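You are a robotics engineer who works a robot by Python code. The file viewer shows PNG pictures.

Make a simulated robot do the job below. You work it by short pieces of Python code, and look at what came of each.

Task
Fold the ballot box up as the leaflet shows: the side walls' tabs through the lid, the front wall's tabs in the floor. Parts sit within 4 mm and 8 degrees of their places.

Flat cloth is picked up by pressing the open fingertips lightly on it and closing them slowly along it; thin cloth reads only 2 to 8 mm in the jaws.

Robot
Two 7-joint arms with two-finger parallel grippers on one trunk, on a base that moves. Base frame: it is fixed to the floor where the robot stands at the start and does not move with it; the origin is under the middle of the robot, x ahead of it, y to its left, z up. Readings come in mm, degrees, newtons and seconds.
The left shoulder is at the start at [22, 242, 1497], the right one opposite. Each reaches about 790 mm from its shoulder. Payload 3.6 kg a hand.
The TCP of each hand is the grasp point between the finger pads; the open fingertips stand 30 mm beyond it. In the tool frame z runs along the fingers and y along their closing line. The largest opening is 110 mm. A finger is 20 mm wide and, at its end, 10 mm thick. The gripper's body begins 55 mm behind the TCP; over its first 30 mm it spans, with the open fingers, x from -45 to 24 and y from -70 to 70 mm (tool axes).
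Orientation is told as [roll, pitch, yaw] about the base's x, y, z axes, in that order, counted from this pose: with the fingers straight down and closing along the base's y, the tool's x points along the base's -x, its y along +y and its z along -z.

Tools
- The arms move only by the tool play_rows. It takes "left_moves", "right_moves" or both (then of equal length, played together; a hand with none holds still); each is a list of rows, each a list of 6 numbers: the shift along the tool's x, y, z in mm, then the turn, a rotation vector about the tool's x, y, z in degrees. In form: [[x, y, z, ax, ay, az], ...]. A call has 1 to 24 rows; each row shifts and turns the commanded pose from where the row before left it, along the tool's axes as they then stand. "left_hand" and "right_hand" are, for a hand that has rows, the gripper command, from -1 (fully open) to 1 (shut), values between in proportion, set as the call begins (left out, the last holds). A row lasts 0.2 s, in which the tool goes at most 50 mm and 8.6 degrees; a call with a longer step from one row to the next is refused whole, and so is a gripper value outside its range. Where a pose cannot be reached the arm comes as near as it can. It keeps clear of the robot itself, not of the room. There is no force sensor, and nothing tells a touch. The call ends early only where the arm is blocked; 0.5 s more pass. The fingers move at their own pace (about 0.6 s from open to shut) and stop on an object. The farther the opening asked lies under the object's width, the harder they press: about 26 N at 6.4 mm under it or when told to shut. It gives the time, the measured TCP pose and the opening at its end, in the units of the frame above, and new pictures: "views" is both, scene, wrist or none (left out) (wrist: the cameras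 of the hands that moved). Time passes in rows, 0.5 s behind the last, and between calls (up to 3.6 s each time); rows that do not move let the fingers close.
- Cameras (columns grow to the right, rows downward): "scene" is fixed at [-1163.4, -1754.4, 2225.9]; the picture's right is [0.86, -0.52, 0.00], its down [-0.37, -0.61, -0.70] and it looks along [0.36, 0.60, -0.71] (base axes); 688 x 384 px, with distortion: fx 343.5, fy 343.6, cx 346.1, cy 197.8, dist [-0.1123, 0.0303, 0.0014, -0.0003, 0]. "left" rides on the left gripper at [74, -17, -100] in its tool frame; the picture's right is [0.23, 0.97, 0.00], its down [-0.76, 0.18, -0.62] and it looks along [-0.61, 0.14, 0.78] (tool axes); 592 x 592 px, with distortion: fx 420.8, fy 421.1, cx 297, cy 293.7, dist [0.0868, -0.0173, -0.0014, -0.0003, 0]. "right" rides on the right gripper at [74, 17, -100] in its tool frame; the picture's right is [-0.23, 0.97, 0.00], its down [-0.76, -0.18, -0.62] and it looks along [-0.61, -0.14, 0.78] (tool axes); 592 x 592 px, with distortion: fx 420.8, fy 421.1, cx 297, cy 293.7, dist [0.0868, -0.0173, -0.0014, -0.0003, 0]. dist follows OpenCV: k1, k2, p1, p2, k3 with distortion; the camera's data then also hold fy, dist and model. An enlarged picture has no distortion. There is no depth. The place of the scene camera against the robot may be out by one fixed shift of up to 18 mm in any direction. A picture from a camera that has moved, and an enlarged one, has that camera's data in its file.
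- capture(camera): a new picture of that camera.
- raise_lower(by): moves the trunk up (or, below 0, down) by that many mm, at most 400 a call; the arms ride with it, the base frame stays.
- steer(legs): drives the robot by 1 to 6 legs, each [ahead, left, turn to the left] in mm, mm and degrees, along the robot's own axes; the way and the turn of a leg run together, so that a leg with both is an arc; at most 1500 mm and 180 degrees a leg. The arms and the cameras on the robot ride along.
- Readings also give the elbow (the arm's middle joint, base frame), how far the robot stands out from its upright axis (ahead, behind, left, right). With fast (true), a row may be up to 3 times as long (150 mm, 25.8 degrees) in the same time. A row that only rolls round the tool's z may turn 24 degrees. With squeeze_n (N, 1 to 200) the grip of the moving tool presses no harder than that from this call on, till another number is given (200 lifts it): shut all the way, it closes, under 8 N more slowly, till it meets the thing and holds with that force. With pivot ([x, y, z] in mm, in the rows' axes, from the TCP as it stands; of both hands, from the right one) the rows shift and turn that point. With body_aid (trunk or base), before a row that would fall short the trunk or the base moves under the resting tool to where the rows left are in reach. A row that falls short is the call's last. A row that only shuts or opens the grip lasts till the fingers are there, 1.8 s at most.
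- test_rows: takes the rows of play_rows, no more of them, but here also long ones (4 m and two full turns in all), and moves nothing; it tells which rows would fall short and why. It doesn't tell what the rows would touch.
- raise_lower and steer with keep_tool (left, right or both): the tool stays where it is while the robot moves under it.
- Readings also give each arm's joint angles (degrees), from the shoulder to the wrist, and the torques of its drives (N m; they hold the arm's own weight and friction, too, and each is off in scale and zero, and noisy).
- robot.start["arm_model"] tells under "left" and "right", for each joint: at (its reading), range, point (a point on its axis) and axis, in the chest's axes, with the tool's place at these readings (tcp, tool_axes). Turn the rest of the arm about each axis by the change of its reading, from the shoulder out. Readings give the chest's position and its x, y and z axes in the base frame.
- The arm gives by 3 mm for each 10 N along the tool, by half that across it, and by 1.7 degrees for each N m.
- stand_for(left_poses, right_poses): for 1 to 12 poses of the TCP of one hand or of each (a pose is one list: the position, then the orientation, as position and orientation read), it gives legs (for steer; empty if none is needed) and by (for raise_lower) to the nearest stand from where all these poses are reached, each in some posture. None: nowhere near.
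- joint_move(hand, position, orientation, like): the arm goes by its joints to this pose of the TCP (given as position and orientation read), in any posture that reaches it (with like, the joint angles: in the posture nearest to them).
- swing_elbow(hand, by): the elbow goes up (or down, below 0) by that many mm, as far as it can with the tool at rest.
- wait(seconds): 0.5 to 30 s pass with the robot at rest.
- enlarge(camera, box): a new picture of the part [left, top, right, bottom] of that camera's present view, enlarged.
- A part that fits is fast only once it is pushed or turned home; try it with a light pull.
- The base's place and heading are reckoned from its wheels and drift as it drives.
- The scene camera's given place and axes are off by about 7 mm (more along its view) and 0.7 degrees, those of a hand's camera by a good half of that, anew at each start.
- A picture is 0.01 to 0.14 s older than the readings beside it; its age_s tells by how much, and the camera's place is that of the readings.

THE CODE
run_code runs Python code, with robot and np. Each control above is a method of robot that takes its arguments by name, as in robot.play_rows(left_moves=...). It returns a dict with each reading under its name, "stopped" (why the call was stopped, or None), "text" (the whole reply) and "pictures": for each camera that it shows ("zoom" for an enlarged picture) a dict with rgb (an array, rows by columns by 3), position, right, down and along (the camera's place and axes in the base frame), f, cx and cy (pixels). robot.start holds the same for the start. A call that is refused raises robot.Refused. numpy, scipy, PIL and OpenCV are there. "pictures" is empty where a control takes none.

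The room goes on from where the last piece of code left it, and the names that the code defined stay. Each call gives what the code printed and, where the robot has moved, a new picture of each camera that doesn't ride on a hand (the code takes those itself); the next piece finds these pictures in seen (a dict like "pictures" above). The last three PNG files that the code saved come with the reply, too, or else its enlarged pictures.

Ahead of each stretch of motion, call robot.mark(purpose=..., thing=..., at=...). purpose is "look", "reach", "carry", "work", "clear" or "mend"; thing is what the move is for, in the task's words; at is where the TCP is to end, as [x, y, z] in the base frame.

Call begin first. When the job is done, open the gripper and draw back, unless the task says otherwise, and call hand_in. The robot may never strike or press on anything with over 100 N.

Request:
begin()

```text
The code runs in /workdir/runs/start0.
t: 0.0
left_position: [343.6, 61.6, 1029.7]
left_orientation: [0.0, 0.0, 0.0]
left_grip_width: 110.2
left_joint angles: [9.3, -3.3, -30.7, 91.5, 46.2, -125.9, 75.5]
left_joint torques: [8.6, -4.68, -0.75, 5.36, 0.0, -0.07, -0.07]
left_elbow: [91.5, 207.6, 1192.9]
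right_position: [427.1, -299.4, 1121.2]
right_orientation: [-0.1, 0.0, 0.0]
right_grip_width: 109.8
right_joint angles: [23.9, -10.7, 21.6, 95.4, 99.6, 149.0, 94.7]
right_joint torques: [12.22, -0.34, -2.28, 5.59, 0.02, 0.01, 0.02]
right_elbow: [170.5, -192.1, 1223.7]
trunk travel left (down, up): [-610.0, 153.0]
robot x, y, heading: [0.0, 0.9, 0.1]
stands out: [474.0, 280.0, 301.0, 369.0]
chest position: [1.8, 0.1, 1496.5]
chest axes: [[1.0, 0.0, -0.0063], [0.0, 1.0, 0.0001], [0.0063, -0.0001, 1.0]]
at 0 s; pictures: scene
```

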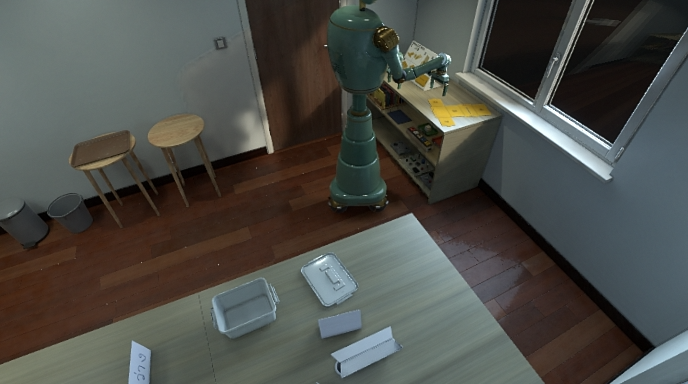

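```python
from PIL import Image
import cv2, json
print(robot.start.keys())
print(robot.start['arm_model'])
def save(p,name):
    Image.fromarray(p['rgb']).save(name)
z=robot.enlarge(camera='scene',box=[390,30,510,150])
print(z['text'])
save(z['pictures']['zoom'],'z0.png')
l=robot.capture(camera='left'); r=robot.capture(camera='right')
print(l['text'])
save(l['pictures']['left'],'l0.png'); save(r['pictures']['right'],'r0.png')
print({k:v for k,v in l['pictures']['left'].items() if k!='rgb'})
```

```text
dict_keys(['stopped', 'text', 't', 'left_position', 'left_orientation', 'left_grip_width', 'left_joint angles', 'left_joint torques', 'left_elbow', 'right_position', 'right_orientation', 'right_grip_width', 'right_joint angles', 'right_joint torques', 'right_elbow', 'trunk travel left (down, up)', 'robot x, y, heading', 'stands out', 'chest position', 'chest axes', 'pictures', 'arm_model'])
{'left': {'at': [9.33, -3.3, -30.68, 91.48, 46.17, -125.86, 75.51], 'range': [[-66.0, 170.0], [-23.0, 147.0], [-147.0, 147.0], [2.0, 144.0], [-164.0, 164.0], [-164.0, 164.0], [-172.0, 172.0]], 'point': [[19.5, 173.8, 0.2], [19.5, 241.8, 0.2], [34.7, 236.4, -92.0], [94.7, 208.9, -302.2], [177.5, 160.1, -312.9], [341.8, 60.7, -274.8], [342.2, 60.7, -329.8]], 'axis': [[0.0, -1.0, 0.0001], [0.9867, 0.0, 0.1625], [-0.1622, 0.0577, 0.9851], [-0.5115, -0.8586, -0.0339], [-0.8394, 0.5077, -0.1943], [-0.8415, -0.2167, 0.4949], [-0.0062, 0.0, 1.0]], 'slides': [False, False, False, False, False, False, False], 'tcp': [343.0, 60.7, -464.8], 'tool_axes': [[-1.0, -0.0001, -0.0062], [-0.0001, 1.0, 0.0], [0.0062, 0.0, -1.0]]}, 'right': {'at': [23.91, -10.74, 21.63, 95.43, 99.58, 149.0, 94.73], 'range': [[-66.0, 170.0], [-23.0, 147.0], [-147.0, 147.0], [2.0, 144.0], [-164.0, 164.0], [-164.0, 164.0], [-172.0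, 172.0]], 'point': [[19.5, -173.6, 0.3], [19.5, -241.6, 0.3], [56.8, -224.2, -83.8], [169.5, -194.1, -270.7], [260.5, -224.5, -259.3], [424.2, -298.6, -181.3], [424.5, -298.6, -236.3]], 'axis': [[0.0, -1.0, 0.0001], [-0.914, 0.0, -0.4057], [0.3985, 0.1863, -0.898], [-0.2667, -0.9133, -0.3078], [0.8358, -0.3782, 0.398], [0.8662, 0.0715, -0.4945], [0.0065, 0.0001, -1.0]], 'slides': [False, False, False, False, False, False, False], 'tcp': [425.4, -298.5, -371.3], 'tool_axes': [[-1.0, -0.0001, -0.0065], [-0.0001, 1.0, 0.0001], [0.0065, 0.0001, -1.0]]}}
2.96 times; it has an f, cx and cy of its own
taken
{'position': array([ 272. ,   42.9, 1130.5]), 'right': array([-0.2274,  0.9738,  0.0013]), 'down': array([0.7612, 0.1769, 0.6239]), 'along': array([ 0.6074,  0.1428, -0.7815]), 'f': 420.8, 'cx': 297.0, 'cy': 293.7, 'fy': 421.1, 'dist': array([ 0.0868, -0.0173, -0.0014, -0.0003,  0.    ]), 'model': 'radial', 'age_s': 0.028}
at 0 s; pictures: z0.png, l0.png, r0.png
```

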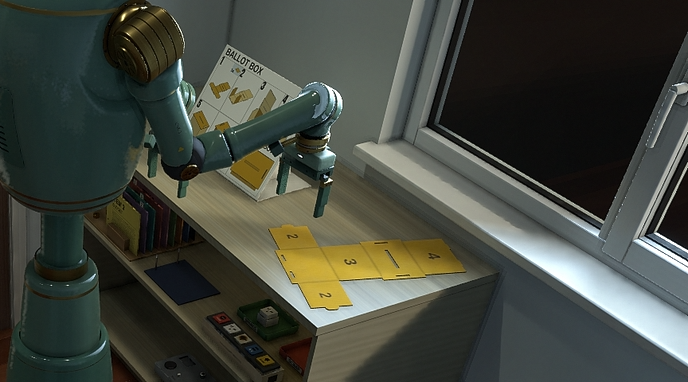

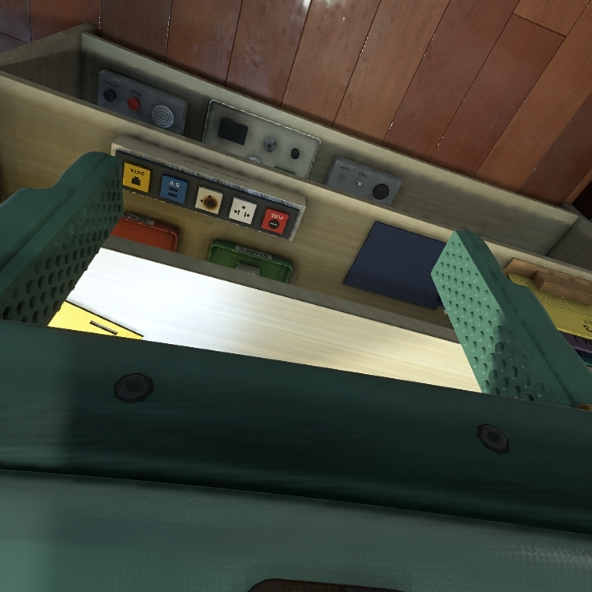

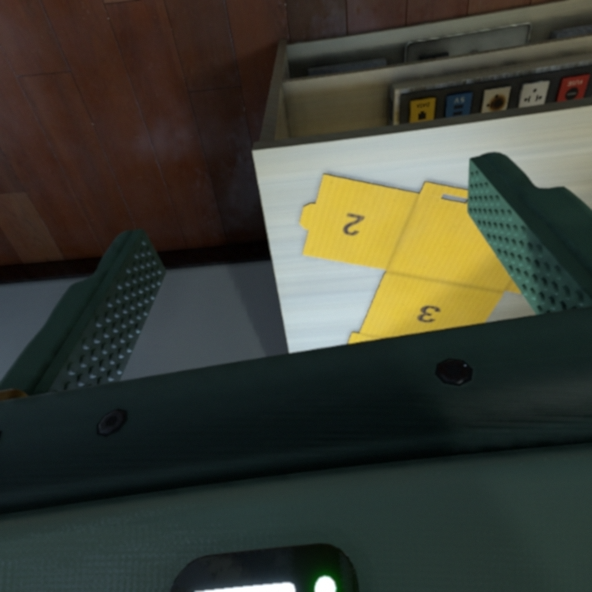

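```python
z=robot.enlarge(camera='scene',box=[400,35,455,95])
print(z['text'])
save(z['pictures']['zoom'],'z1.png')
z2=robot.enlarge(camera='scene',box=[425,92,495,132])
print(z2['text'])
save(z2['pictures']['zoom'],'z2.png')
print(z['pictures']['zoom']['rgb'].shape, z2['pictures']['zoom']['rgb'].shape)
print({k:v for k,v in z2['pictures']['zoom'].items() if k!='rgb'})
```

```text
5.88 times; it has an f, cx and cy of its own
8.91 times; it has an f, cx and cy of its own
(382, 688, 3) (382, 688, 3)
{'position': array([-1163.4, -1754.4,  2225.9]), 'right': array([ 0.8571, -0.5152,  0.    ]), 'down': array([-0.3674, -0.6113, -0.7009]), 'along': array([ 0.3611,  0.6008, -0.7132]), 'f': 3062.3, 'cx': -697.5, 'cy': 975.7, 'age_s': 0.044}
at 0 s; pictures: z1.png, z2.png
```

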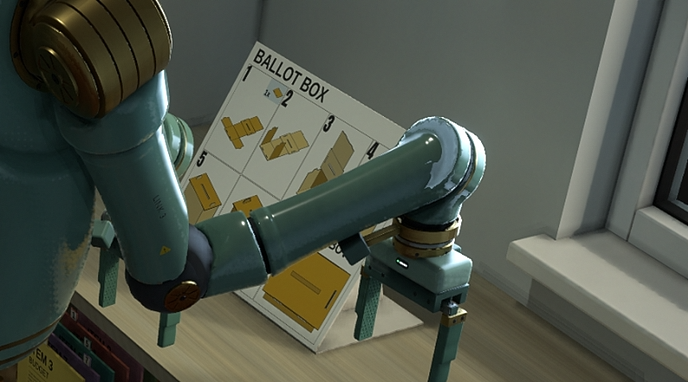

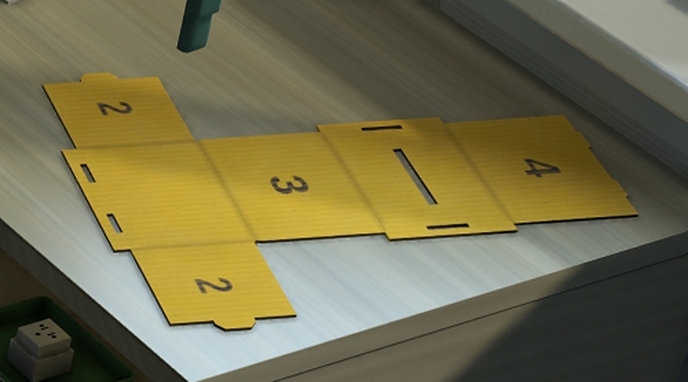

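```python
from scipy.spatial.transform import Rotation as Rot
def ray(p,u,v):
    u=float(u);v=float(v)
    if 'dist' in p and p['dist'] is not None:
        K=np.array([[p['f'],0,p['cx']],[0,p.get('fy',p['f']),p['cy']],[0,0,1]])
        xy=cv2.undistortPointsIter(np.array([[[u,v]]]),K,np.array(p['dist']),None,None,(cv2.TERM_CRITERIA_COUNT|cv2.TERM_CRITERIA_EPS,50,1e-9))[0,0]
    else:
        xy=np.array([(u-p['cx'])/p['f'],(v-p['cy'])/p['f']])
    d=xy[0]*np.array(p['right'])+xy[1]*np.array(p['down'])+np.array(p['along'])
    return np.array(p['position'],float), d/np.linalg.norm(d)
def onz(p,u,v,z):
    o,d=ray(p,u,v); return o+d*(z-o[2])/d[2]
def proj(p,P):
    P=np.atleast_2d(np.array(P,float))-np.array(p['position'])
    c=np.stack([P@np.array(p['right']),P@np.array(p['down']),P@np.array(p['along'])],1)
    K=np.array([[p['f'],0,p['cx']],[0,p.get('fy',p['f']),p['cy']],[0,0,1]])
    d=np.array(p['dist']) if 'dist' in p else np.zeros(5)
    uv,_=cv2.projectPoints(c,np.zeros(3),np.zeros(3),K,d)
    return uv[:,0,:]
def tri(obs):
    A=np.zeros((3,3));b=np.zeros(3)
    rs=[ray(*o) for o in obs]
    for o,d in rs:
        M=np.eye(3)-np.outer(d,d);A+=M;b+=M@o
    X=np.linalg.solve(A,b)
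    return X,[np.linalg.norm(np.cross(X-o,d)) for o,d in rs]
Z2=z2['pictures']['zoom']; R0=r['pictures']['right']; L0=l['pictures']['left']
print({k:v for k,v in R0.items() if k!='rgb'})
def crop(p,box,s,name):
    im=Image.fromarray(p['rgb']).crop(box); im=im.resize((im.width*s,im.height*s),Image.BICUBIC); im.save(name)
zr=robot.enlarge(camera='right',box=[270,140,530,360]); ZR=zr['pictures']['zoom']; save(ZR,'zr.png'); print(zr['text'])
za=robot.enlarge(camera='scene',box=[428,96,468,132])['pictures']['zoom']; save(za,'za.png')
zb=robot.enlarge(camera='scene',box=[455,96,495,125])['pictures']['zoom']; save(zb,'zb.png')
```

```text
{'position': array([ 352.7, -279.9, 1220.3]), 'right': array([ 0.2258,  0.9742, -0.0014]), 'down': array([ 0.7613, -0.1756,  0.6242]), 'along': array([ 0.6078, -0.142 , -0.7813]), 'f': 420.8, 'cx': 297.0, 'cy': 293.7, 'fy': 421.1, 'dist': array([ 0.0868, -0.0173, -0.0014, -0.0003,  0.    ]), 'model': 'radial', 'age_s': 0.028}
2.33 times; it has an f, cx and cy of its own
at 0 s; pictures: zr.png, za.png, zb.png
```

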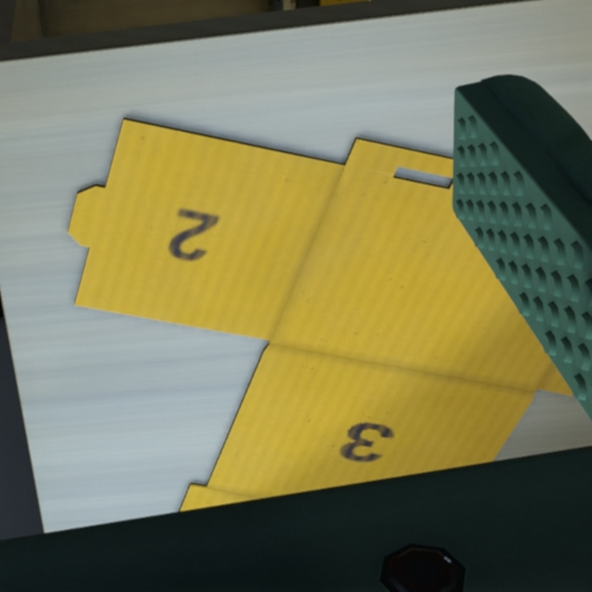

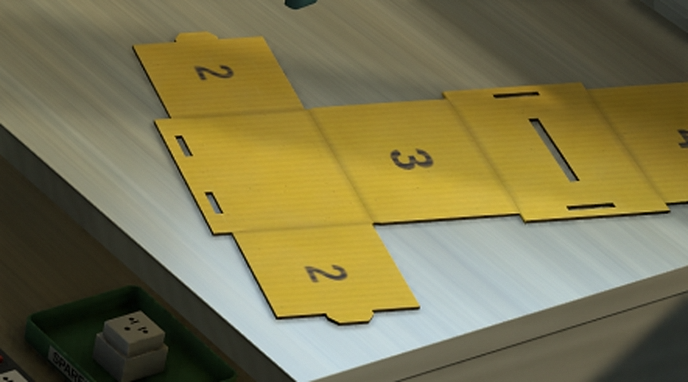

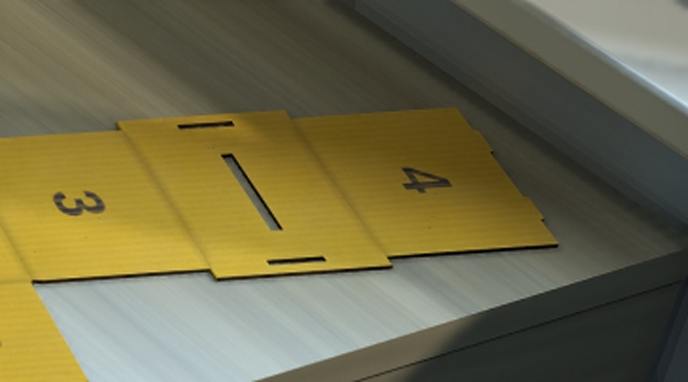

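```python
np.set_printoptions(precision=1,suppress=True)
pairs={'Rw_front_out':((125,119),(276,317)),'Rw_back_out':((75,304),(419,306)),'Rw_front_in':((345,164),(233,233)),'floor_fr':((357,139),(213,233)),'Rw_back_in':((269,341),(373,223)),'lid_r_back':((190,484),(525,220))}
for k,(a,b) in pairs.items():
    print(k,tri([(ZR,*a),(za,*b)]))
# table corner
print(tri([(R0,253,150),(seen['scene'] if 'seen' in globals() and 'scene' in seen else robot.start['pictures']['scene'],445,132)]))
```

```text
Rw_front_out (array([ 528.2, -295.9,  820.3]), [np.float64(5.9018083159534305), np.float64(5.901808315953684)])
Rw_back_out (array([ 621.7, -338.9,  818.4]), [np.float64(9.847145423629875), np.float64(9.847145423629513)])
Rw_front_in (array([ 564.6, -207.2,  830.5]), [np.float64(5.543369667005586), np.float64(5.54336966700558)])
floor_fr (array([ 552.1, -201.3,  831.9]), [np.float64(4.091590448600315), np.float64(4.091590448600657)])
Rw_back_in (array([ 660. , -248.4,  826.1]), [np.float64(9.94412872130422), np.float64(9.944128721303885)])
lid_r_back (array([ 761.1, -301. ,  819.4]), [np.float64(13.401869459563612), np.float64(13.401869459563478)])
(array([ 495. , -360.8,  815.2]), [np.float64(9.613174206732541), np.float64(9.613174206732502)])
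at 0 s; pictures: none, as the robot has not moved
```

```python
S0=robot.start['pictures']['scene']
def topview(p,z,xr,yr,s):
    # picture: up=+x, left=+y
    xs=np.arange(xr[1],xr[0],-1/s); ys=np.arange(yr[1],yr[0],-1/s)
    X,Y=np.meshgrid(xs,ys,indexing='ij')
    P=np.stack([X.ravel(),Y.ravel(),np.full(X.size,z)],1)
    uv=projf(p,P).reshape(X.shape+(2,)).astype(np.float32)
    return cv2.remap(p['rgb'],uv[...,0],uv[...,1],cv2.INTER_CUBIC)
def projf(p,P):
    P=np.atleast_2d(np.array(P,float))-np.array(p['position'])
    c=np.stack([P@np.array(p['right']),P@np.array(p['down']),P@np.array(p['along'])],1)
    x=c[:,0]/c[:,2];y=c[:,1]/c[:,2]
    if 'dist' in p:
        k1,k2,p1,p2,k3=p['dist'];r2=x*x+y*y;f=1+k1*r2+k2*r2*r2+k3*r2**3
        x,y=x*f+2*p1*x*y+p2*(r2+2*x*x),y*f+p1*(r2+2*y*y)+2*p2*x*y
        bad=(r2>2.0)
    else: bad=np.zeros(len(x),bool)
    uv=np.stack([p['f']*x+p['cx'],p.get('fy',p['f'])*y+p['cy']],1)
    uv[bad|(c[:,2]<=0)]=-1000
    return uv
for zz in (815,825):
    print(zz)
    for n,uv in dict(corner=(253,150),edge_l=(590,107),side=(289,352)).items(): print(n,onz(R0,*uv,zz))
    for n,uv in dict(e1=(103,248),e2=(450,343),floorFL=(143,336),f2=(66,300)).items(): print(n,onz(L0,*uv,zz))
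    for k,(a,b) in pairs.items(): print(k,onz(ZR,*a,zz),onz(za,*b,zz))
    for n,uv in dict(floorFL=(154,120),Lw_fo=(133,46),Lw_bo=(264,37),Lw_bi=(304,107),lidLb=(443,92),lidLf=(585,83),lidRf=(668,210)).items(): print(n,onz(za,*uv,zz))
    for n,uv in dict(fwL=(457,108),fwR=(557,245),tablecorner=(686,252)).items(): print(n,onz(zb,*uv,zz))
    Z1=z['pictures']['zoom']
    print('leaflet',onz(Z1,317,352,zz),onz(Z1,425,322,zz),onz(Z1,237,293,zz))
zc=robot.enlarge(camera='scene',box=[380,30,510,140])['pictures']['zoom']
t=topview(zc,820,(400,1200),(-600,600),0.8); Image.fromarray(t).save('top.png')
t=topview(R0,820,(450,850),(-450,-50),2); Image.fromarray(t).save('top2.png')
```

```text
815
corner [ 486.7 -354.9  815. ]
edge_l [521.8 -55.3 815. ]
side [ 766.1 -387.7  815. ]
e1 [506.1 -74.9 815. ]
e2 [545.3 271.5 815. ]
floorFL [607.4 -41.1 815. ]
f2 [ 574.4 -110.8  815. ]
Rw_front_out [ 525.1 -292.8  815. ] [ 541.5 -291.6  815. ]
Rw_back_out [ 613.2 -334.6  815. ] [ 640.  -334.3  815. ]
Rw_front_in [ 567.8 -201.2  815. ] [ 590.  -191.5  815. ]
floor_fr [ 557.  -195.5  815. ] [ 577.2 -183.9  815. ]
Rw_back_in [ 657.1 -243.6  815. ] [ 688.8 -235.   815. ]
lid_r_back [ 747.4 -297.3  815. ] [ 789.1 -290.5  815. ]
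floorFL [646.1 -38.2 815. ]
Lw_fo [706.5  57.  815. ]
Lw_bo [805.9  13.8 815. ]
Lw_bi [759.2 -83.7 815. ]
lidLb [ 868.2 -122.9  815. ]
lidLf [ 973.8 -170.4  815. ]
lidRf [ 891.  -335.7  815. ]
fwL [1070.3 -223.9  815. ]
fwR [ 997.7 -372.8  815. ]
tablecorner [1060.1 -419.7  815. ]
leaflet [783.2 193.6 815. ] [976.3 181.5 815. ] [798.3 393.5 815. ]
825
corner [ 483.4 -353.   825. ]
edge_l [517.7 -60.8 825. ]
side [ 755.9 -385.   825. ]
e1 [498.7 -71.1 825. ]
e2 [536.6 264.2 825. ]
floorFL [596.8 -38.5 825. ]
f2 [ 564.8 -106.   825. ]
Rw_front_out [ 520.9 -292.4  825. ] [ 529.5 -302.   825. ]
Rw_back_out [ 606.8 -333.2  825. ] [ 627.2 -344.3  825. ]
Rw_front_in [ 562.5 -203.2  825. ] [ 577.6 -202.6  825. ]
floor_fr [ 551.9 -197.6  825. ] [ 564.9 -195.   825. ]
Rw_back_in [ 649.6 -244.5  825. ] [ 675.7 -245.8  825. ]
lid_r_back [ 737.7 -296.9  825. ] [ 775.2 -300.8  825. ]
floorFL [633.2 -50.4 825. ]
Lw_fo [693.3  44.1 825. ]
Lw_bo [792.    1.2 825. ]
Lw_bi [745.6 -95.5 825. ]
lidLb [ 853.8 -134.4  825. ]
lidLf [ 958.7 -181.6  825. ]
lidRf [ 876.5 -345.7  825. ]
fwL [1054.4 -234.8  825. ]
fwR [ 982.4 -382.6  825. ]
tablecorner [1044.3 -429.2  825. ]
leaflet [769.4 179.8 825. ] [961.2 167.8 825. ] [784.4 378.3 825. ]
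at 0 s; pictures: top.png, top2.png
```

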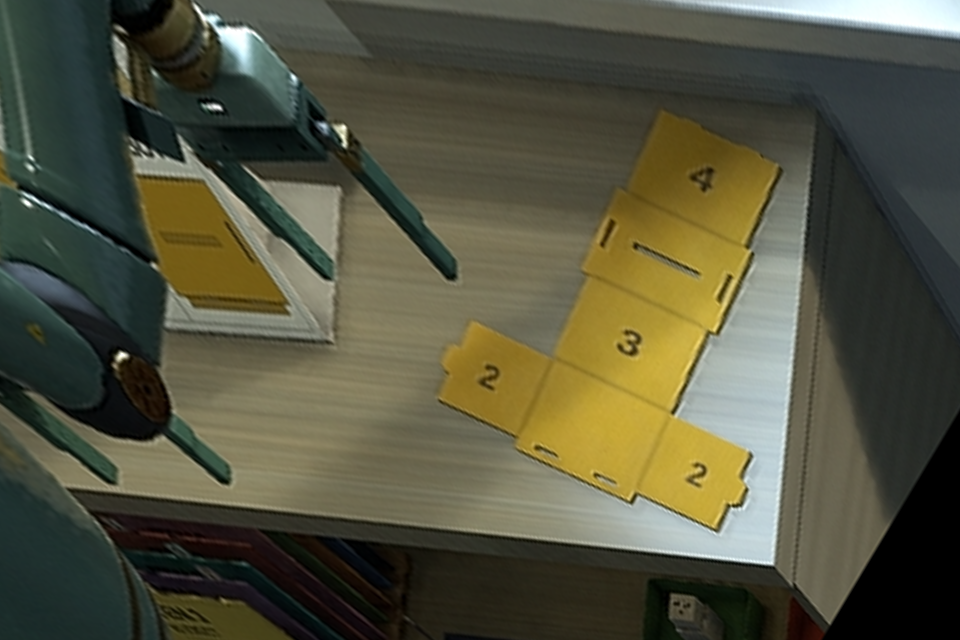

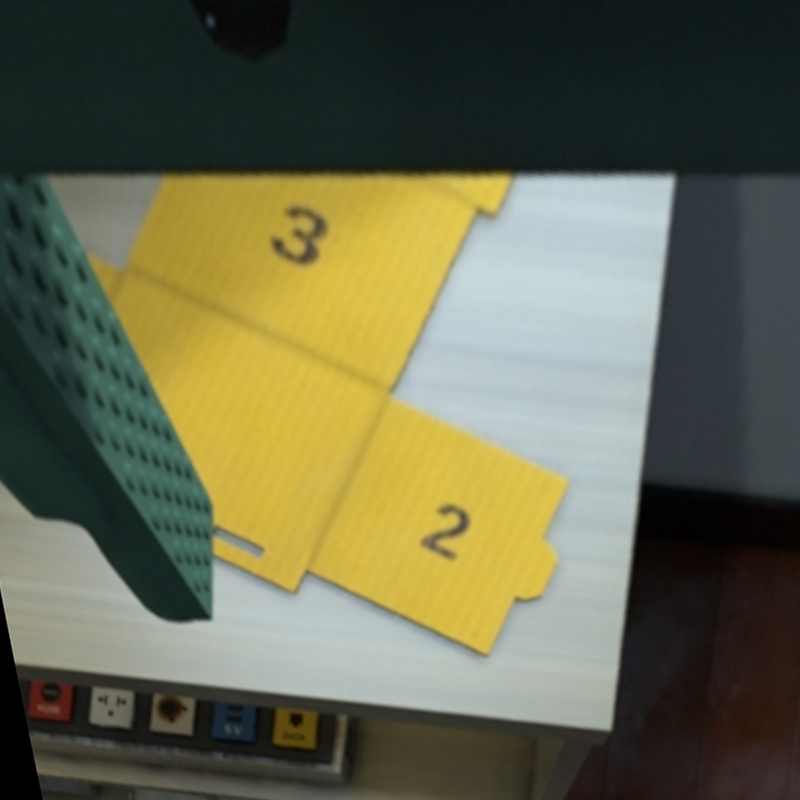

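```python
from scipy.optimize import least_squares
AM=robot.start['arm_model']
RB=np.array([[-1,0,0],[0,1,0],[0,0,-1.]])  # columns tool x,y,z at zero orientation
def o2R(o): return Rot.from_euler('xyz',o,degrees=True).as_matrix()@RB
def R2o(R): return Rot.from_matrix(R@RB.T).as_euler('xyz',degrees=True)
def rv(a,deg):
    a=np.array(a,float); return Rot.from_rotvec(a/np.linalg.norm(a)*np.radians(deg)).as_matrix()
def fk(h,q,full=False):
    m=AM[h]; R=np.eye(3); t=np.zeros(3); pts=[]
    for i in range(7):
        p=np.array(m['point'][i]); pts.append(R@p+t)
        Ri=rv(m['axis'][i],q[i]-m['at'][i])
        t=R@(p-Ri@p)+t; R=R@Ri
    P=R@np.array(m['tcp'])+t; RR=R@np.array(m['tool_axes']).T
    return (P,RR,np.array(pts)) if full else (P,RR)
def ik(h,P,R,q0,chest,w=0.02):
    # chest=(pos, Rc)
    Pc=chest[1].T@(np.array(P)-chest[0]); Rc=chest[1].T@R
    rg=np.array(AM[h]['range'])
    q0=np.clip(q0,rg[:,0]+1,rg[:,1]-1)
    def f(q):
        p,r=fk(h,q); return np.r_[p-Pc,3*np.degrees(Rot.from_matrix(r@Rc.T).as_rotvec()),w*(q-q0)]
    s=least_squares(f,q0,bounds=(rg[:,0],rg[:,1]))
    return s.x,np.linalg.norm(s.fun[:6])
def axesR(zdir,xdir):
    zdir=np.array(zdir,float);zdir/=np.linalg.norm(zdir)
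    x=np.array(xdir,float);x-=zdir*(x@zdir);x/=np.linalg.norm(x)
    return np.stack([x,np.cross(zdir,x),zdir],1)
for zz in (770,):
    for k,(a,b) in pairs.items(): print(k,onz(ZR,*a,zz),onz(za,*b,zz))
    for n,uv in dict(corner=(253,150),edge_l=(590,107),side=(289,352)).items(): print(n,onz(R0,*uv,zz))
    for n,uv in dict(e1=(103,248),e2=(450,343),floorFL=(143,336),f2=(66,300)).items(): print(n,onz(L0,*uv,zz))
# horizontal grasps with roll
for dz in (-200,-300,-400):
  for dx in (400,480):
    chest=(np.array([0,0,1497+dz]),np.eye(3))
    q=np.array(AM['right']['at']); out=[]
    best=None
    for seed in range(6):
        q=np.array(AM['right']['at'])+np.random.randn(7)*(40 if seed else 0); qs=[];es=[]
        for a in (0,30,60,90,120):
            Rf=rv([1,0,0],-a); P=np.array([dx-20,-82,772])+Rf@np.array([0,-70,0]); R=Rf@axesR([1,0,0],[0,-1,0])
            q,e=ik('right',P,R,q,chest); qs.append(q);es.append(e)
        if max(es)<1: print(dz,dx,seed,qs[0],qs[-1]); break
```

```text
Rw_front_out [ 544.3 -294.2  770. ] [ 595.9 -244.9  770. ]
Rw_back_out [ 642.1 -340.7  770. ] [ 697.5 -289.   770. ]
Rw_front_in [ 591.6 -192.5  770. ] [ 645.9 -141.7  770. ]
floor_fr [ 579.7 -186.1  770. ] [ 632.8 -133.8  770. ]
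Rw_back_in [ 690.9 -239.6  770. ] [ 747.9 -186.5  770. ]
lid_r_back [ 791.2 -299.3  770. ] [ 851.3 -243.8  770. ]
corner [ 501.5 -363.2  770. ]
edge_l [540.6 -30.3 770. ]
side [ 812.  -399.6  770. ]
e1 [539.5 -91.7 770. ]
e2 [584.3 304.1 770. ]
floorFL [655.3 -53.1 770. ]
f2 [ 617.5 -132.8  770. ]
-400 400 0 [  1.6  34.  -58.1 113.6  86.   71.6 166. ] [  4.5  15.6 -60.3 115.5  87.2  76.2  23.4]
-400 480 0 [  7.6  27.  -49.7 102.8  95.   58.3 168.4] [ 18.4  15.3 -60.7 104.7  97.6  75.2  28. ]
at 0 s; pictures: none, as the robot has not moved
```

```python
np.random.seed(0)
for dz in (-200,-300,-400):
  for dx in (400,480):
    chest=(np.array([0,0,1497+dz]),np.eye(3))
    for xd in ([0,-1,0],[0,1,0]):
      found=0
      for seed in range(8):
        q=np.array(AM['right']['at'])+np.random.randn(7)*(50 if seed else 0); qs=[];es=[]
        for a in (0,30,60,90,120):
            Rf=rv([1,0,0],-a); P=np.array([dx-20,-82,785])+Rf@np.array([0,-70,0]); R=Rf@axesR([1,0,0],xd)
            q,e=ik('right',P,R,q,chest); qs.append(q);es.append(e)
            if e>1: break
        if max(es)<1:
            print(dz,dx,xd,seed,qs[0],qs[-1]); found+=1
            if found>1: break
```

```text
-200 480 [0, 1, 0] 1 [ 20.4  11.7 -74.6  44.6  70.5  73.3  33.8] [  13.9    3.2  -58.8   58.6   67.8   65.2 -105.7]
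-300 400 [0, 1, 0] 3 [  7.8  30.7 -69.2  93.1  76.8  77.7   2.5] [   2.8   14.7  -61.3   98.4   77.7   72.3 -136.5]
-300 400 [0, 1, 0] 5 [ -7.7  21.7 -45.3  93.1  68.3  56.1   9.2] [ -18.3   -5.8  -31.2   98.4   59.1   34.9 -120. ]
-300 480 [0, 1, 0] 7 [ -8.8 -13.2  -0.5  82.2 -10.1  19.   77.2] [-10.4 -23.  -11.2  87.6  26.6  16.  -88.4]
-400 400 [0, -1, 0] 0 [  1.1  34.2 -56.8 116.3  87.7  71.2 163.3] [  5.2  15.6 -60.5 117.7  88.4  77.5  20.3]
-400 400 [0, -1, 0] 1 [ -7.5  28.3 -45.8 116.3  87.8  59.5 163.8] [ -1.7  11.2 -53.3 117.7  88.8  67.4  20.6]
-400 400 [0, 1, 0] 1 [  63.2   29.5 -132.3  116.2   84.5  139.9  -21.1] [  55.1   19.2 -111.5  117.7   84.4  139.8 -163.5]
-400 400 [0, 1, 0] 2 [ -6.8  28.9 -46.7 116.2  87.8  60.5 -16.2] [  -1.2   11.6  -53.9  117.7   88.8   68.3 -159.5]
-400 480 [0, -1, 0] 0 [  6.9  26.8 -47.9 105.5  97.3  57.7 165. ] [ 19.3  15.5 -60.7 106.8  99.   76.6  25.2]
-400 480 [0, -1, 0] 1 [-12.9 -14.9  -4.2 105.5 164.    3.7  88.7] [ -8.1 -14.7 -25.3 106.8 101.7  28.3  14.1]
-400 480 [0, 1, 0] 5 [ 16.5  32.7 -61.2 105.4  97.7  69.6 -13.1] [  27.9   19.3  -70.7  106.8   99.7   86.9 -152.9]
at 0 s; pictures: none, as the robot has not moved
```

```python
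robot.mark(purpose='reach',thing='ballot box blank',at=[427,-299,871])
st=robot.raise_lower(by=-250)
print(st['text'])
zl=robot.enlarge(camera='scene',box=[398,36,452,92])['pictures']['zoom']; save(zl,'leaf.png')
R1=robot.capture(camera='right')['pictures']['right']; save(R1,'r1.png')
```

```text
t: 3.6
left_position: [342.9, 61.4, 779.7]
left_orientation: [0.0, 0.0, 0.0]
left_grip_width: 110.2
left_joint angles: [8.7, -3.2, -31.1, 97.9, 44.5, -128.0, 76.7]
left_joint torques: [7.73, -4.04, -1.16, 5.07, -0.03, 0.06, -0.12]
left_elbow: [96.7, 207.9, 937.8]
right_position: [425.3, -297.9, 872.6]
right_orientation: [-0.1, 0.0, 0.0]
right_grip_width: 109.8
right_joint angles: [23.4, -10.3, 20.0, 103.5, 94.9, 157.2, 87.7]
right_joint torques: [10.79, -0.69, -1.87, 5.76, 0.02, 0.06, 0.0]
right_elbow: [174.3, -197.3, 963.1]
trunk travel left (down, up): [-360.0, 403.0]
robot x, y, heading: [0.0, 0.9, 0.1]
stands out: [473.0, 280.0, 301.0, 369.0]
chest position: [35.8, -0.6, 1248.8]
chest axes: [[0.9952, 0.0, -0.0982], [0.0, 1.0, 0.0], [0.0982, 0.0, 0.9952]]
at 4 s; pictures: scene, leaf.png, r1.png
```

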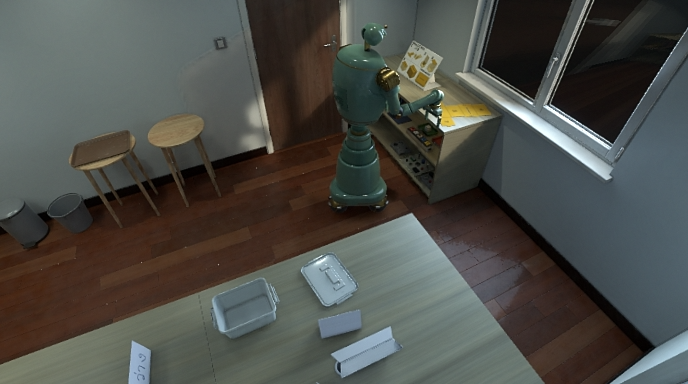

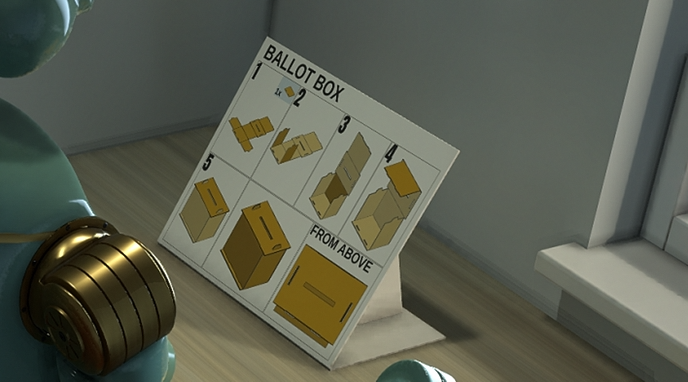

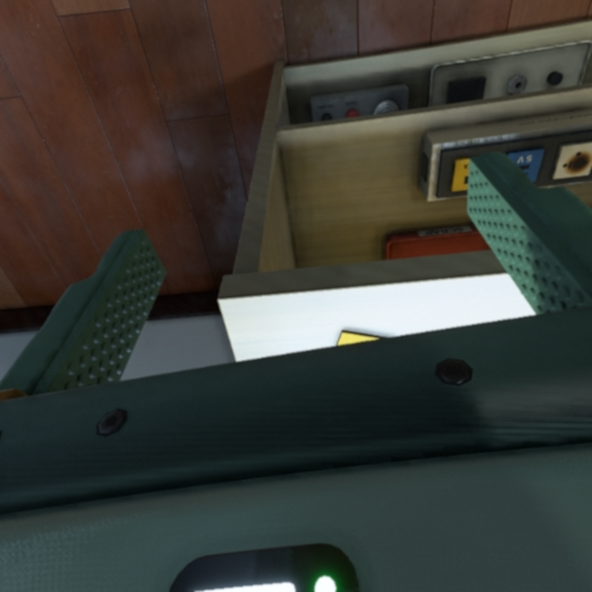

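```python
src=np.float32([[268,37],[460,151],[331,369],[158,243]]); dst=np.float32([[0,0],[1300,0],[1300,1000],[0,1000]])
Hm=cv2.getPerspectiveTransform(src,dst)
acc=[]
for i in range(3):
    zz_=robot.enlarge(camera='scene',box=[398,36,452,92])['pictures']['zoom']; acc.append(zz_['rgb'].astype(float))
im=np.mean(acc,0)
Image.fromarray(np.clip(cv2.warpPerspective(im,Hm,(1300,1000),flags=cv2.INTER_CUBIC)*1.7,0,255).astype(np.uint8)).save('leaf2.png')
zr1=robot.enlarge(camera='right',box=[200,250,400,380])['pictures']['zoom']; save(zr1,'zr1.png')
zl2=robot.enlarge(camera='scene',box=[402,50,442,72])['pictures']['zoom']; save(zl2,'leaf3.png')
print(tri([(R0,253,150),(R1,218,299)]))
print(tri([(ZR,125,119),(R1,342,331)]))
```

```text
(array([ 499.3, -363.4,  774.8]), [np.float64(1.2842551197974803), np.float64(1.2842551197974639)])
(array([ 542.2, -295. ,  774.7]), [np.float64(0.9412515229869767), np.float64(0.9412515229869538)])
at 4 s; pictures: leaf2.png, zr1.png, leaf3.png
```

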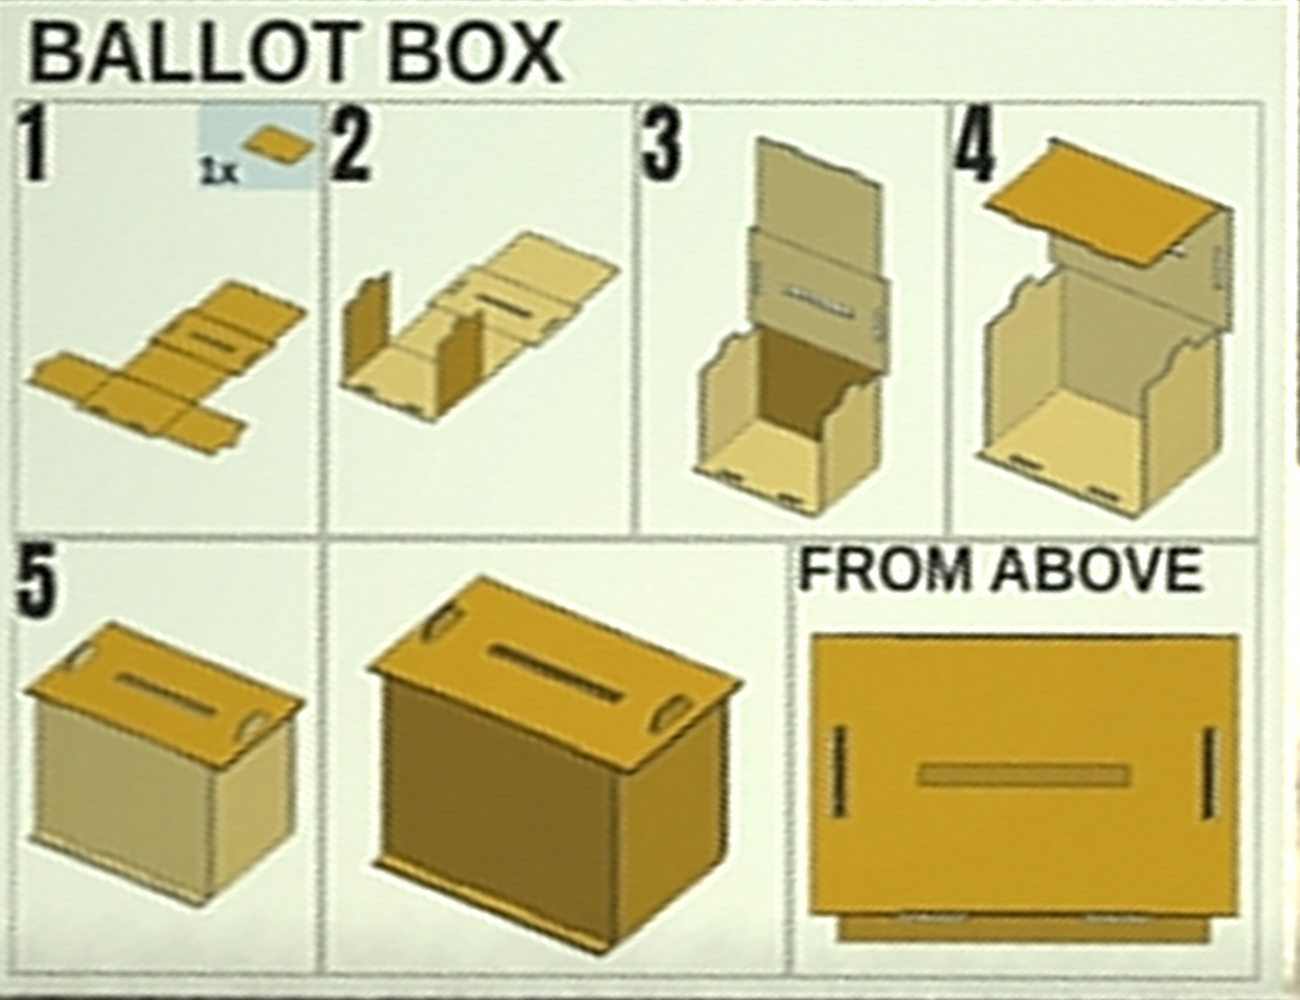

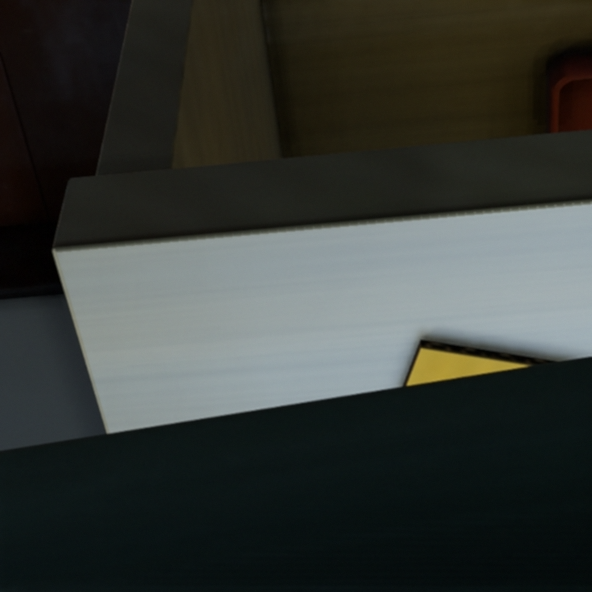

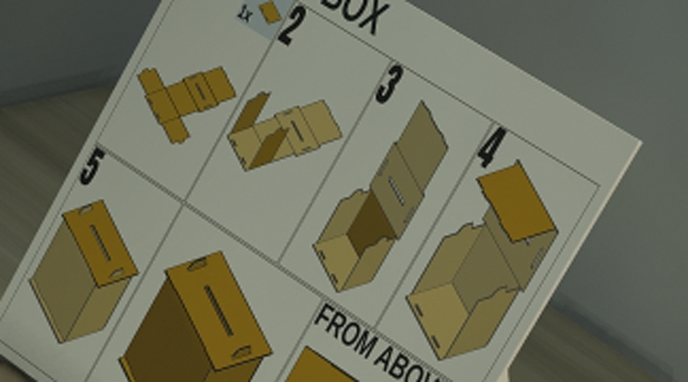

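```python
def avg(cam,box,n=3):
    ps=[robot.enlarge(camera=cam,box=box)['pictures']['zoom'] for i in range(n)]
    p=dict(ps[0]); p['rgb']=np.mean([q['rgb'].astype(float) for q in ps],0).astype(np.uint8); return p
ZA=avg('scene',[428,98,496,130])
zl_=robot.capture(camera='left')['pictures']['left']; L1=zl_
def up(p,box,s,name,gain=1.0):
    im=np.clip(p['rgb'].astype(float)*gain,0,255).astype(np.uint8)
    im=Image.fromarray(im).crop(box); im=im.resize((im.width*s,im.height*s),Image.BICUBIC); im.save(name)
up(za,(100,10,700,350),2,'za2.png',1.3)
up(zb,(100,90,600,300),3,'zb2.png',1.6)
up(ZR,(40,90,580,520),2,'zr2.png')
```

```text
at 4 s; pictures: za2.png, zb2.png, zr2.png
```

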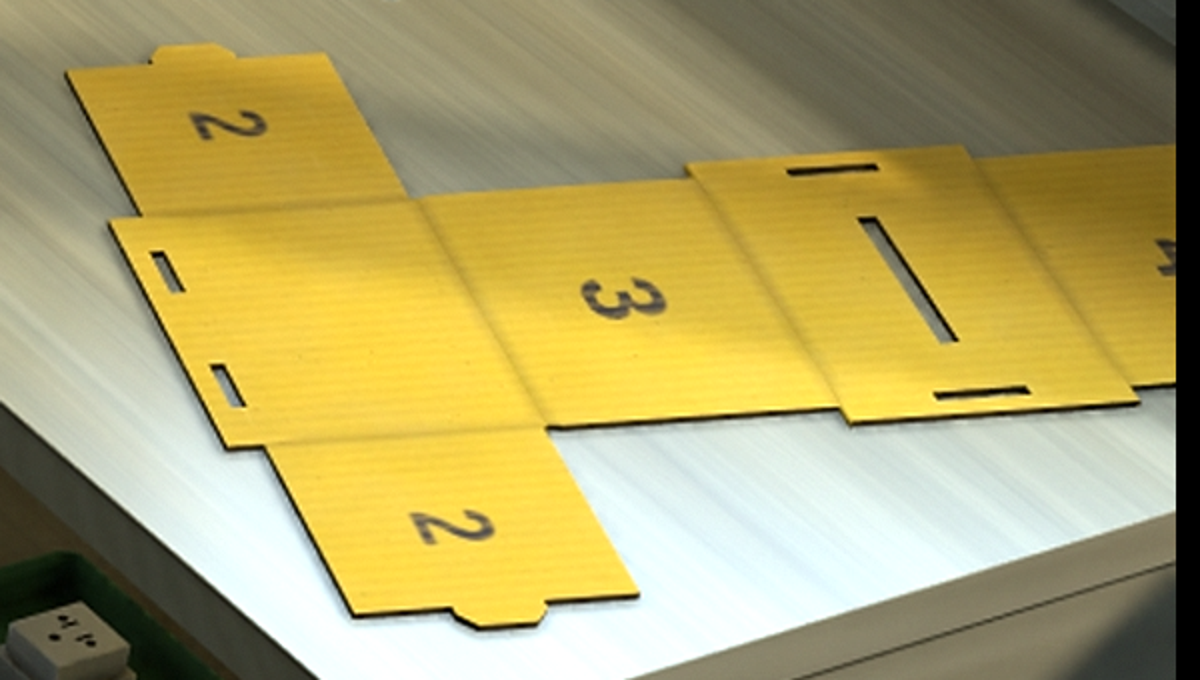

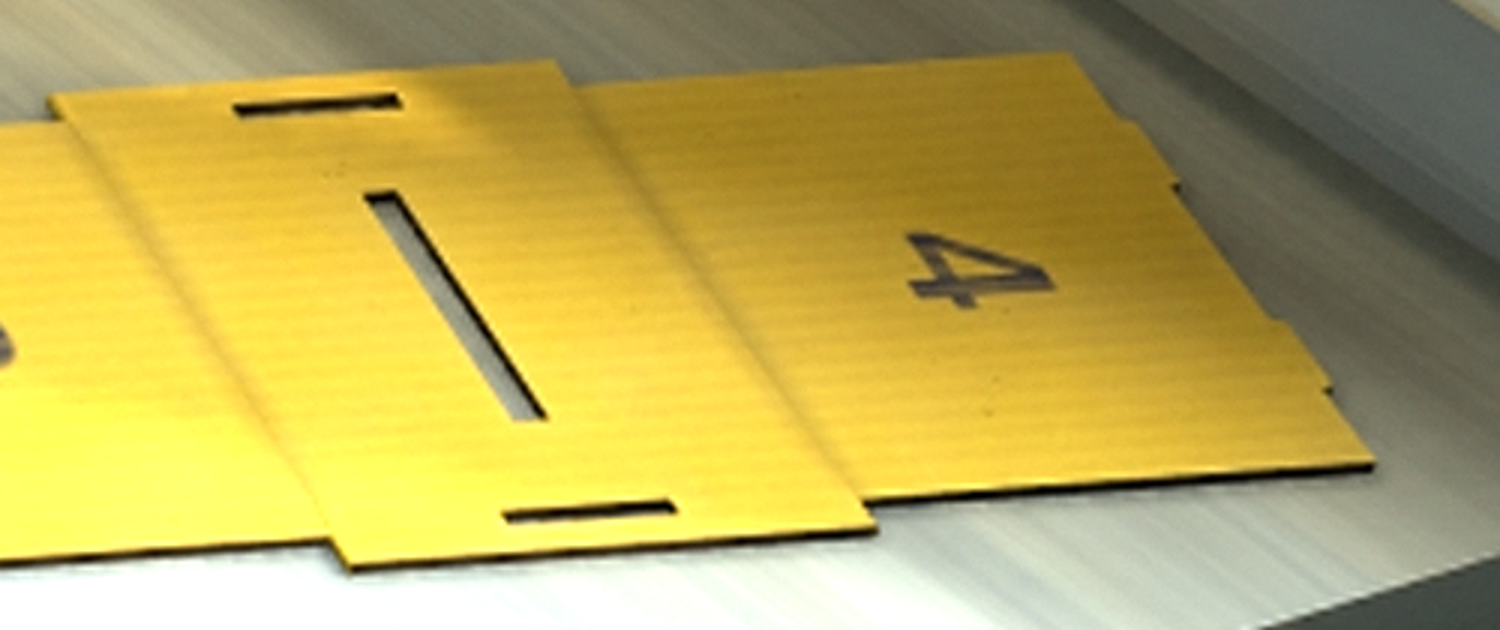

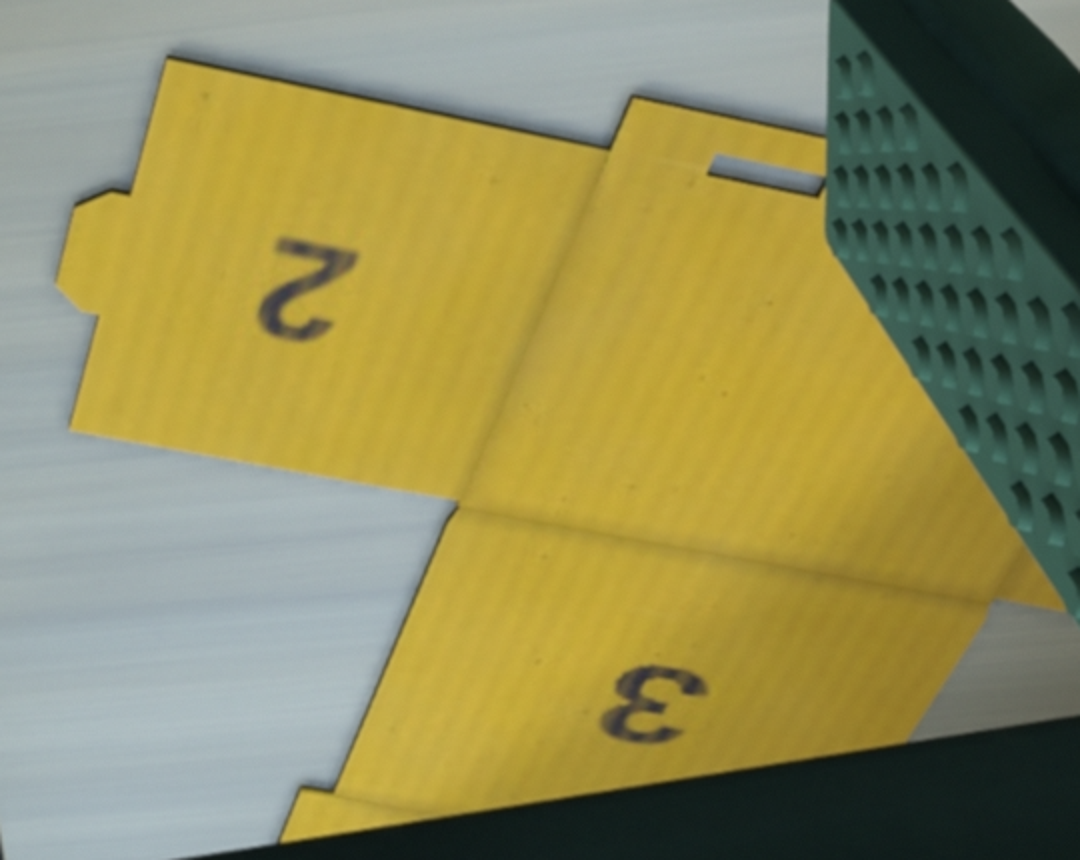

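```python
A=lambda u,v:(100+(u+.5)/2-.5,10+(v+.5)/2-.5)
B=lambda u,v:(100+(u+.5)/3-.5,90+(v+.5)/3-.5)
C=lambda u,v:(40+(u+.5)/2-.5,90+(v+.5)/2-.5)
ZT=777.
corr=[((168,58),(355,613)),((70,431),(639,594)),((610,150),(266,444)),((633,98),(229,446)),((459,501),(546,427)),((301,789),(851,422)),((990,600),(411,196)),((131,194),(452,607)),((97,315),(545,599)),((334,793),(838,407)),((707,174),(246,405)),((818,194),(226,364))]
PW=np.array([onz(ZR,*C(*a),ZT) for a,b in corr]); UV=np.array([A(*b) for a,b in corr])
def adj(p,x):
    q=dict(p); Rr=Rot.from_rotvec(np.radians(x[3:6])).as_matrix()
    q['position']=np.array(p['position'])+x[:3]
    for k in('right','down','along'): q[k]=Rr@np.array(p[k])
    return q
def f(x): return np.r_[((projf(adj(za,x),PW)-UV)/1.5).ravel(),x[:3]/12,x[3:]/0.5]
s=least_squares(f,np.zeros(6)); XS=s.x; print(np.round(XS,2).tolist(),np.abs(s.fun).max())
zaa=adj(za,XS); zbb=adj(zb,XS)
P0=onz(ZR,*C(459,505),ZT); P1=onz(ZR,*C(990,602),ZT)
O=(P0+P1)/2; vv=(P1-P0)/np.linalg.norm(P1-P0); uu=np.cross(vv,[0,0,1]); print('back hinge mid',O,'u',np.round(uu,3).tolist(),np.degrees(np.arctan2(uu[1],uu[0])),np.linalg.norm(P1-P0))
loc=lambda P:np.array([(P-O)@uu,(P-O)@vv])
for n,p in dict(fo=(168,58),bo=(70,431),fi=(610,150),fr=(633,98),t1=(131,194),t1b=(110,191),t2=(75,207),t3=(56,284),t4=(80,312),t5=(97,315),s1=(716,154),s2=(707,174),s3=(818,194),bw=(448,521),bw2=(334,793),lid=(301,789)).items(): print('R',n,loc(onz(ZR,*C(*p),ZT)))
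for n,p in dict(Lfo=(67,72),Lbo=(326,54),Lfi=(143,214),FL=(109,220),Lt1=(150,64),Lt2=(235,58),Lt3=(160,46),Lt4=(218,44),Rfo=(355,613),Rbo=(639,594),FR=(229,446),sl1=(150,252),sl2=(186,291),sr1=(210,365),sr2=(246,405),bwL=(692,178),lidLb=(686,164),lidLf=(962,146),lidRb=(851,422),lidRf=(1139,401),ls1=(786,170),ls2=(879,169),rs1=(933,394),rs2=(1030,392)).items(): print('A',n,loc(onz(zaa,*A(*p),ZT)))
for n,p in dict(lidLb=(48,96),lidLf=(553,60),lidRb=(352,566),lidRf=(877,527),ls1=(232,104),ls2=(395,93),ls3=(403,107),ls4=(240,117),rs1=(501,511),rs2=(670,499),rs3=(678,513),rs4=(508,523),c1=(363,193),c2=(548,419),fwL0=(573,87),fwR0=(862,498),fwL=(1069,53),fwR=(1374,463),t1=(1118,120),t2=(1135,120),t3=(1181,184),t4=(1270,321),t5=(1285,320),t6=(1333,386)).items(): print('B',n,loc(onz(zbb,*B(*p),ZT)))
print('table',[onz(adj(zb,XS),686,252,774), onz(R0,253,150,774), onz(R0,590,107,774), onz(R0,289,352,774), onz(L0,103,248,774),onz(L0,450,343,774)])
print('leaflet',[onz(adj(zl,XS),*p,774) for p in ((331,369),(445,335),(158,243))])
```

```text
[-7.04, 2.52, 0.2, -0.37, 0.6, -0.27] 1.1901450021438669
back hinge mid [ 721.  -167.3  777. ] u [0.904, -0.427, 0.0] -25.27921179999824 161.2201828535553
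R fo [-108.4 -191.9]
R bo [  -0.9 -191.5]
R fi [-108.6  -80.8]
R fr [-122.3  -80.6]
R t1 [ -72.4 -192.1]
R t1b [ -72.1 -197.3]
R t2 [ -66.  -204.8]
R t3 [ -43.9 -204.8]
R t4 [ -37.2 -197. ]
R t5 [ -37.3 -192.5]
R s1 [-113.1  -55.1]
R s2 [-107.7  -55.1]
R s3 [-108.5  -26. ]
R bw [  5.9 -81.7]
R bw2 [113.2 -81.2]
R lid [113.8 -91.8]
A Lfo [-109.6  189.2]
A Lbo [ -2.4 190.9]
A Lfi [-109.1   81.6]
A FL [-123.4   78.8]
A Lt1 [-74.8 191.4]
A Lt2 [-39.6 192.1]
A Lt3 [-66.9 204.6]
A Lt4 [-43.3 203.5]
A Rfo [-108.3 -192.2]
A Rbo [  -2.1 -192.1]
A FR [-122.4  -80.8]
A sl1 [-114.    54.3]
A sl2 [-108.1   25.5]
A sr1 [-113.7  -26.2]
A sr2 [-108.1  -54.5]
A bwL [112.2  82.9]
A lidLb [113.3  93.3]
A lidLf [225.8  94. ]
A lidRb [113.9 -91.4]
A lidRf [226.4 -89.8]
A ls1 [150.8  84.5]
A ls2 [187.3  81.1]
A rs1 [151.2 -76.5]
A rs2 [187.9 -79.3]
B lidLb [113.   93.3]
B lidLf [226.5  95.2]
B lidRb [114.3 -91.6]
B lidRf [227.  -89.7]
B ls1 [151.3  85.7]
B ls2 [187.8  86. ]
B ls3 [187.5  80.3]
B ls4 [151.2  80.3]
B rs1 [152.  -75.1]
B rs2 [188.4 -74.7]
B rs3 [188.1 -80. ]
B rs4 [151.9 -79.7]
B c1 [166.8  47.6]
B c2 [174.2 -42.5]
B fwL0 [226.8  84. ]
B fwR0 [228.  -78.9]
B fwL [338.5  85.3]
B fwR [338.6 -78.1]
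B t1 [338.4  57.7]
B t2 [342.   57.3]
B t3 [341.6  31.2]
B t4 [338.9 -23.1]
B t5 [342.2 -23.1]
B t6 [342.  -48.9]
table [array([1059. , -428.1,  774. ]), array([ 500.2, -362.5,  774. ]), array([538.9, -32.5, 774. ]), array([ 807.9, -398.6,  774. ]), array([536.5, -90.2, 774. ]), array([580.8, 301.2, 774. ])]
leaflet [array([781.2, 189.5, 774. ]), array([974.4, 179.1, 774. ]), array([808. , 605.6, 774. ])]
at 4 s; pictures: none, as the robot has not moved
```

```python
from scipy.spatial.transform import Slerp
ST=st
def meas(h,s=None):
    s=s or ST
    return np.array(s[h+'_position'],float),o2R(s[h+'_orientation'])
def torows(start,poses):
    P,R=start; rows=[]
    for P2,R2 in poses:
        rows.append(np.r_[R.T@(np.array(P2)-P),np.degrees(Rot.from_matrix(R.T@R2).as_rotvec())].tolist()); P,R=np.array(P2),R2
    return rows
def ang(R1,R2): return np.degrees(np.linalg.norm(Rot.from_matrix(R1.T@R2).as_rotvec()))
def lerp(a,b,t):
    r=Rot.from_matrix(a[1].T@b[1]).as_rotvec()
    return (a[0]+(b[0]-a[0])*t, a[1]@Rot.from_rotvec(r*t).as_matrix())
def about(pose,pt,axis,deg):
    Rr=rv(axis,deg); return (np.array(pt)+Rr@(pose[0]-np.array(pt)),Rr@pose[1])
def shift(pose,d): return (pose[0]+np.array(d,float),pose[1])
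def back(pose,d): return (pose[0]-pose[1][:,2]*d,pose[1])
ZM=775.5
def wallposes(E,side,yaw=0,r=70,angs=(0,30,60,90,110)):
    s=1 if side=='left' else -1
    zd=np.array([np.cos(np.radians(yaw)),-s*np.sin(np.radians(yaw)),0])
    tip=np.array([E-10,s*(80+r),ZM]); g=(tip-30*zd,axesR(zd,[0,s,0]))
    return [about(g,[E,s*80,ZM],[1,0,0],s*a) for a in angs]
for E in (440,480):
  for yaw in (0,20):
    for side in ('left','right'):
        ps=wallposes(E,side,yaw,angs=(0,30,60,90,110,90))
        if side=='left':
            ps+= [about(ps[-1],[E+70,0,ZM],[0,1,0],a) for a in (30,60,90)]
        if side=='right': ps=[shift(back(ps[0],30),[0,-100,60])]+ps
        t=robot.test_rows(**{side+'_moves':torows(meas(side),ps)})
        print(E,yaw,side,t['text'][:600])
```

```text
440 0 left every row is in reach
440 0 right right hand would fall short: row 1, 2, 3, 4, 5, 6, 7 (row 1: the arm would meet the robot's body; short by 16.0 mm and 23.0 degrees; another posture of the arm reaches the last pose; with body_aid the robot looks for a place from which the rows are in reach)
440 20 left left hand would fall short: row 9 (row 9: the arm is stretched; short by 21.0 mm and 9.0 degrees; the last pose is in reach with the trunk moved by -200.0 mm; with body_aid the robot looks for a place from which the rows are in reach)
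440 20 right every row is in reach
480 0 left left hand would fall short: row 9 (row 9: the arm is stretched; short by 6.0 mm and 2.0 degrees; the last pose is in reach with the trunk moved by -150.0 mm; with body_aid the robot looks for a place from which the rows are in reach)
480 0 right right hand would fall short: row 1, 2, 3, 4, 5, 6, 7 (row 1: the arm would meet the robot's body; short by 10.0 mm and 20.0 degrees; another posture of the arm reaches the last pose; with body_aid the robot looks for a place from which the rows are in reach)
480 20 left left hand would fall short: row 9 (row 9: the arm is stretched; short by 35.0 mm and 16.0 degrees; the last pose is in reach with the trunk moved by -300.0 mm; with body_aid the robot looks for a place from which the rows are in reach)
480 20 right every row is in reach
at 4 s; pictures: scene
```

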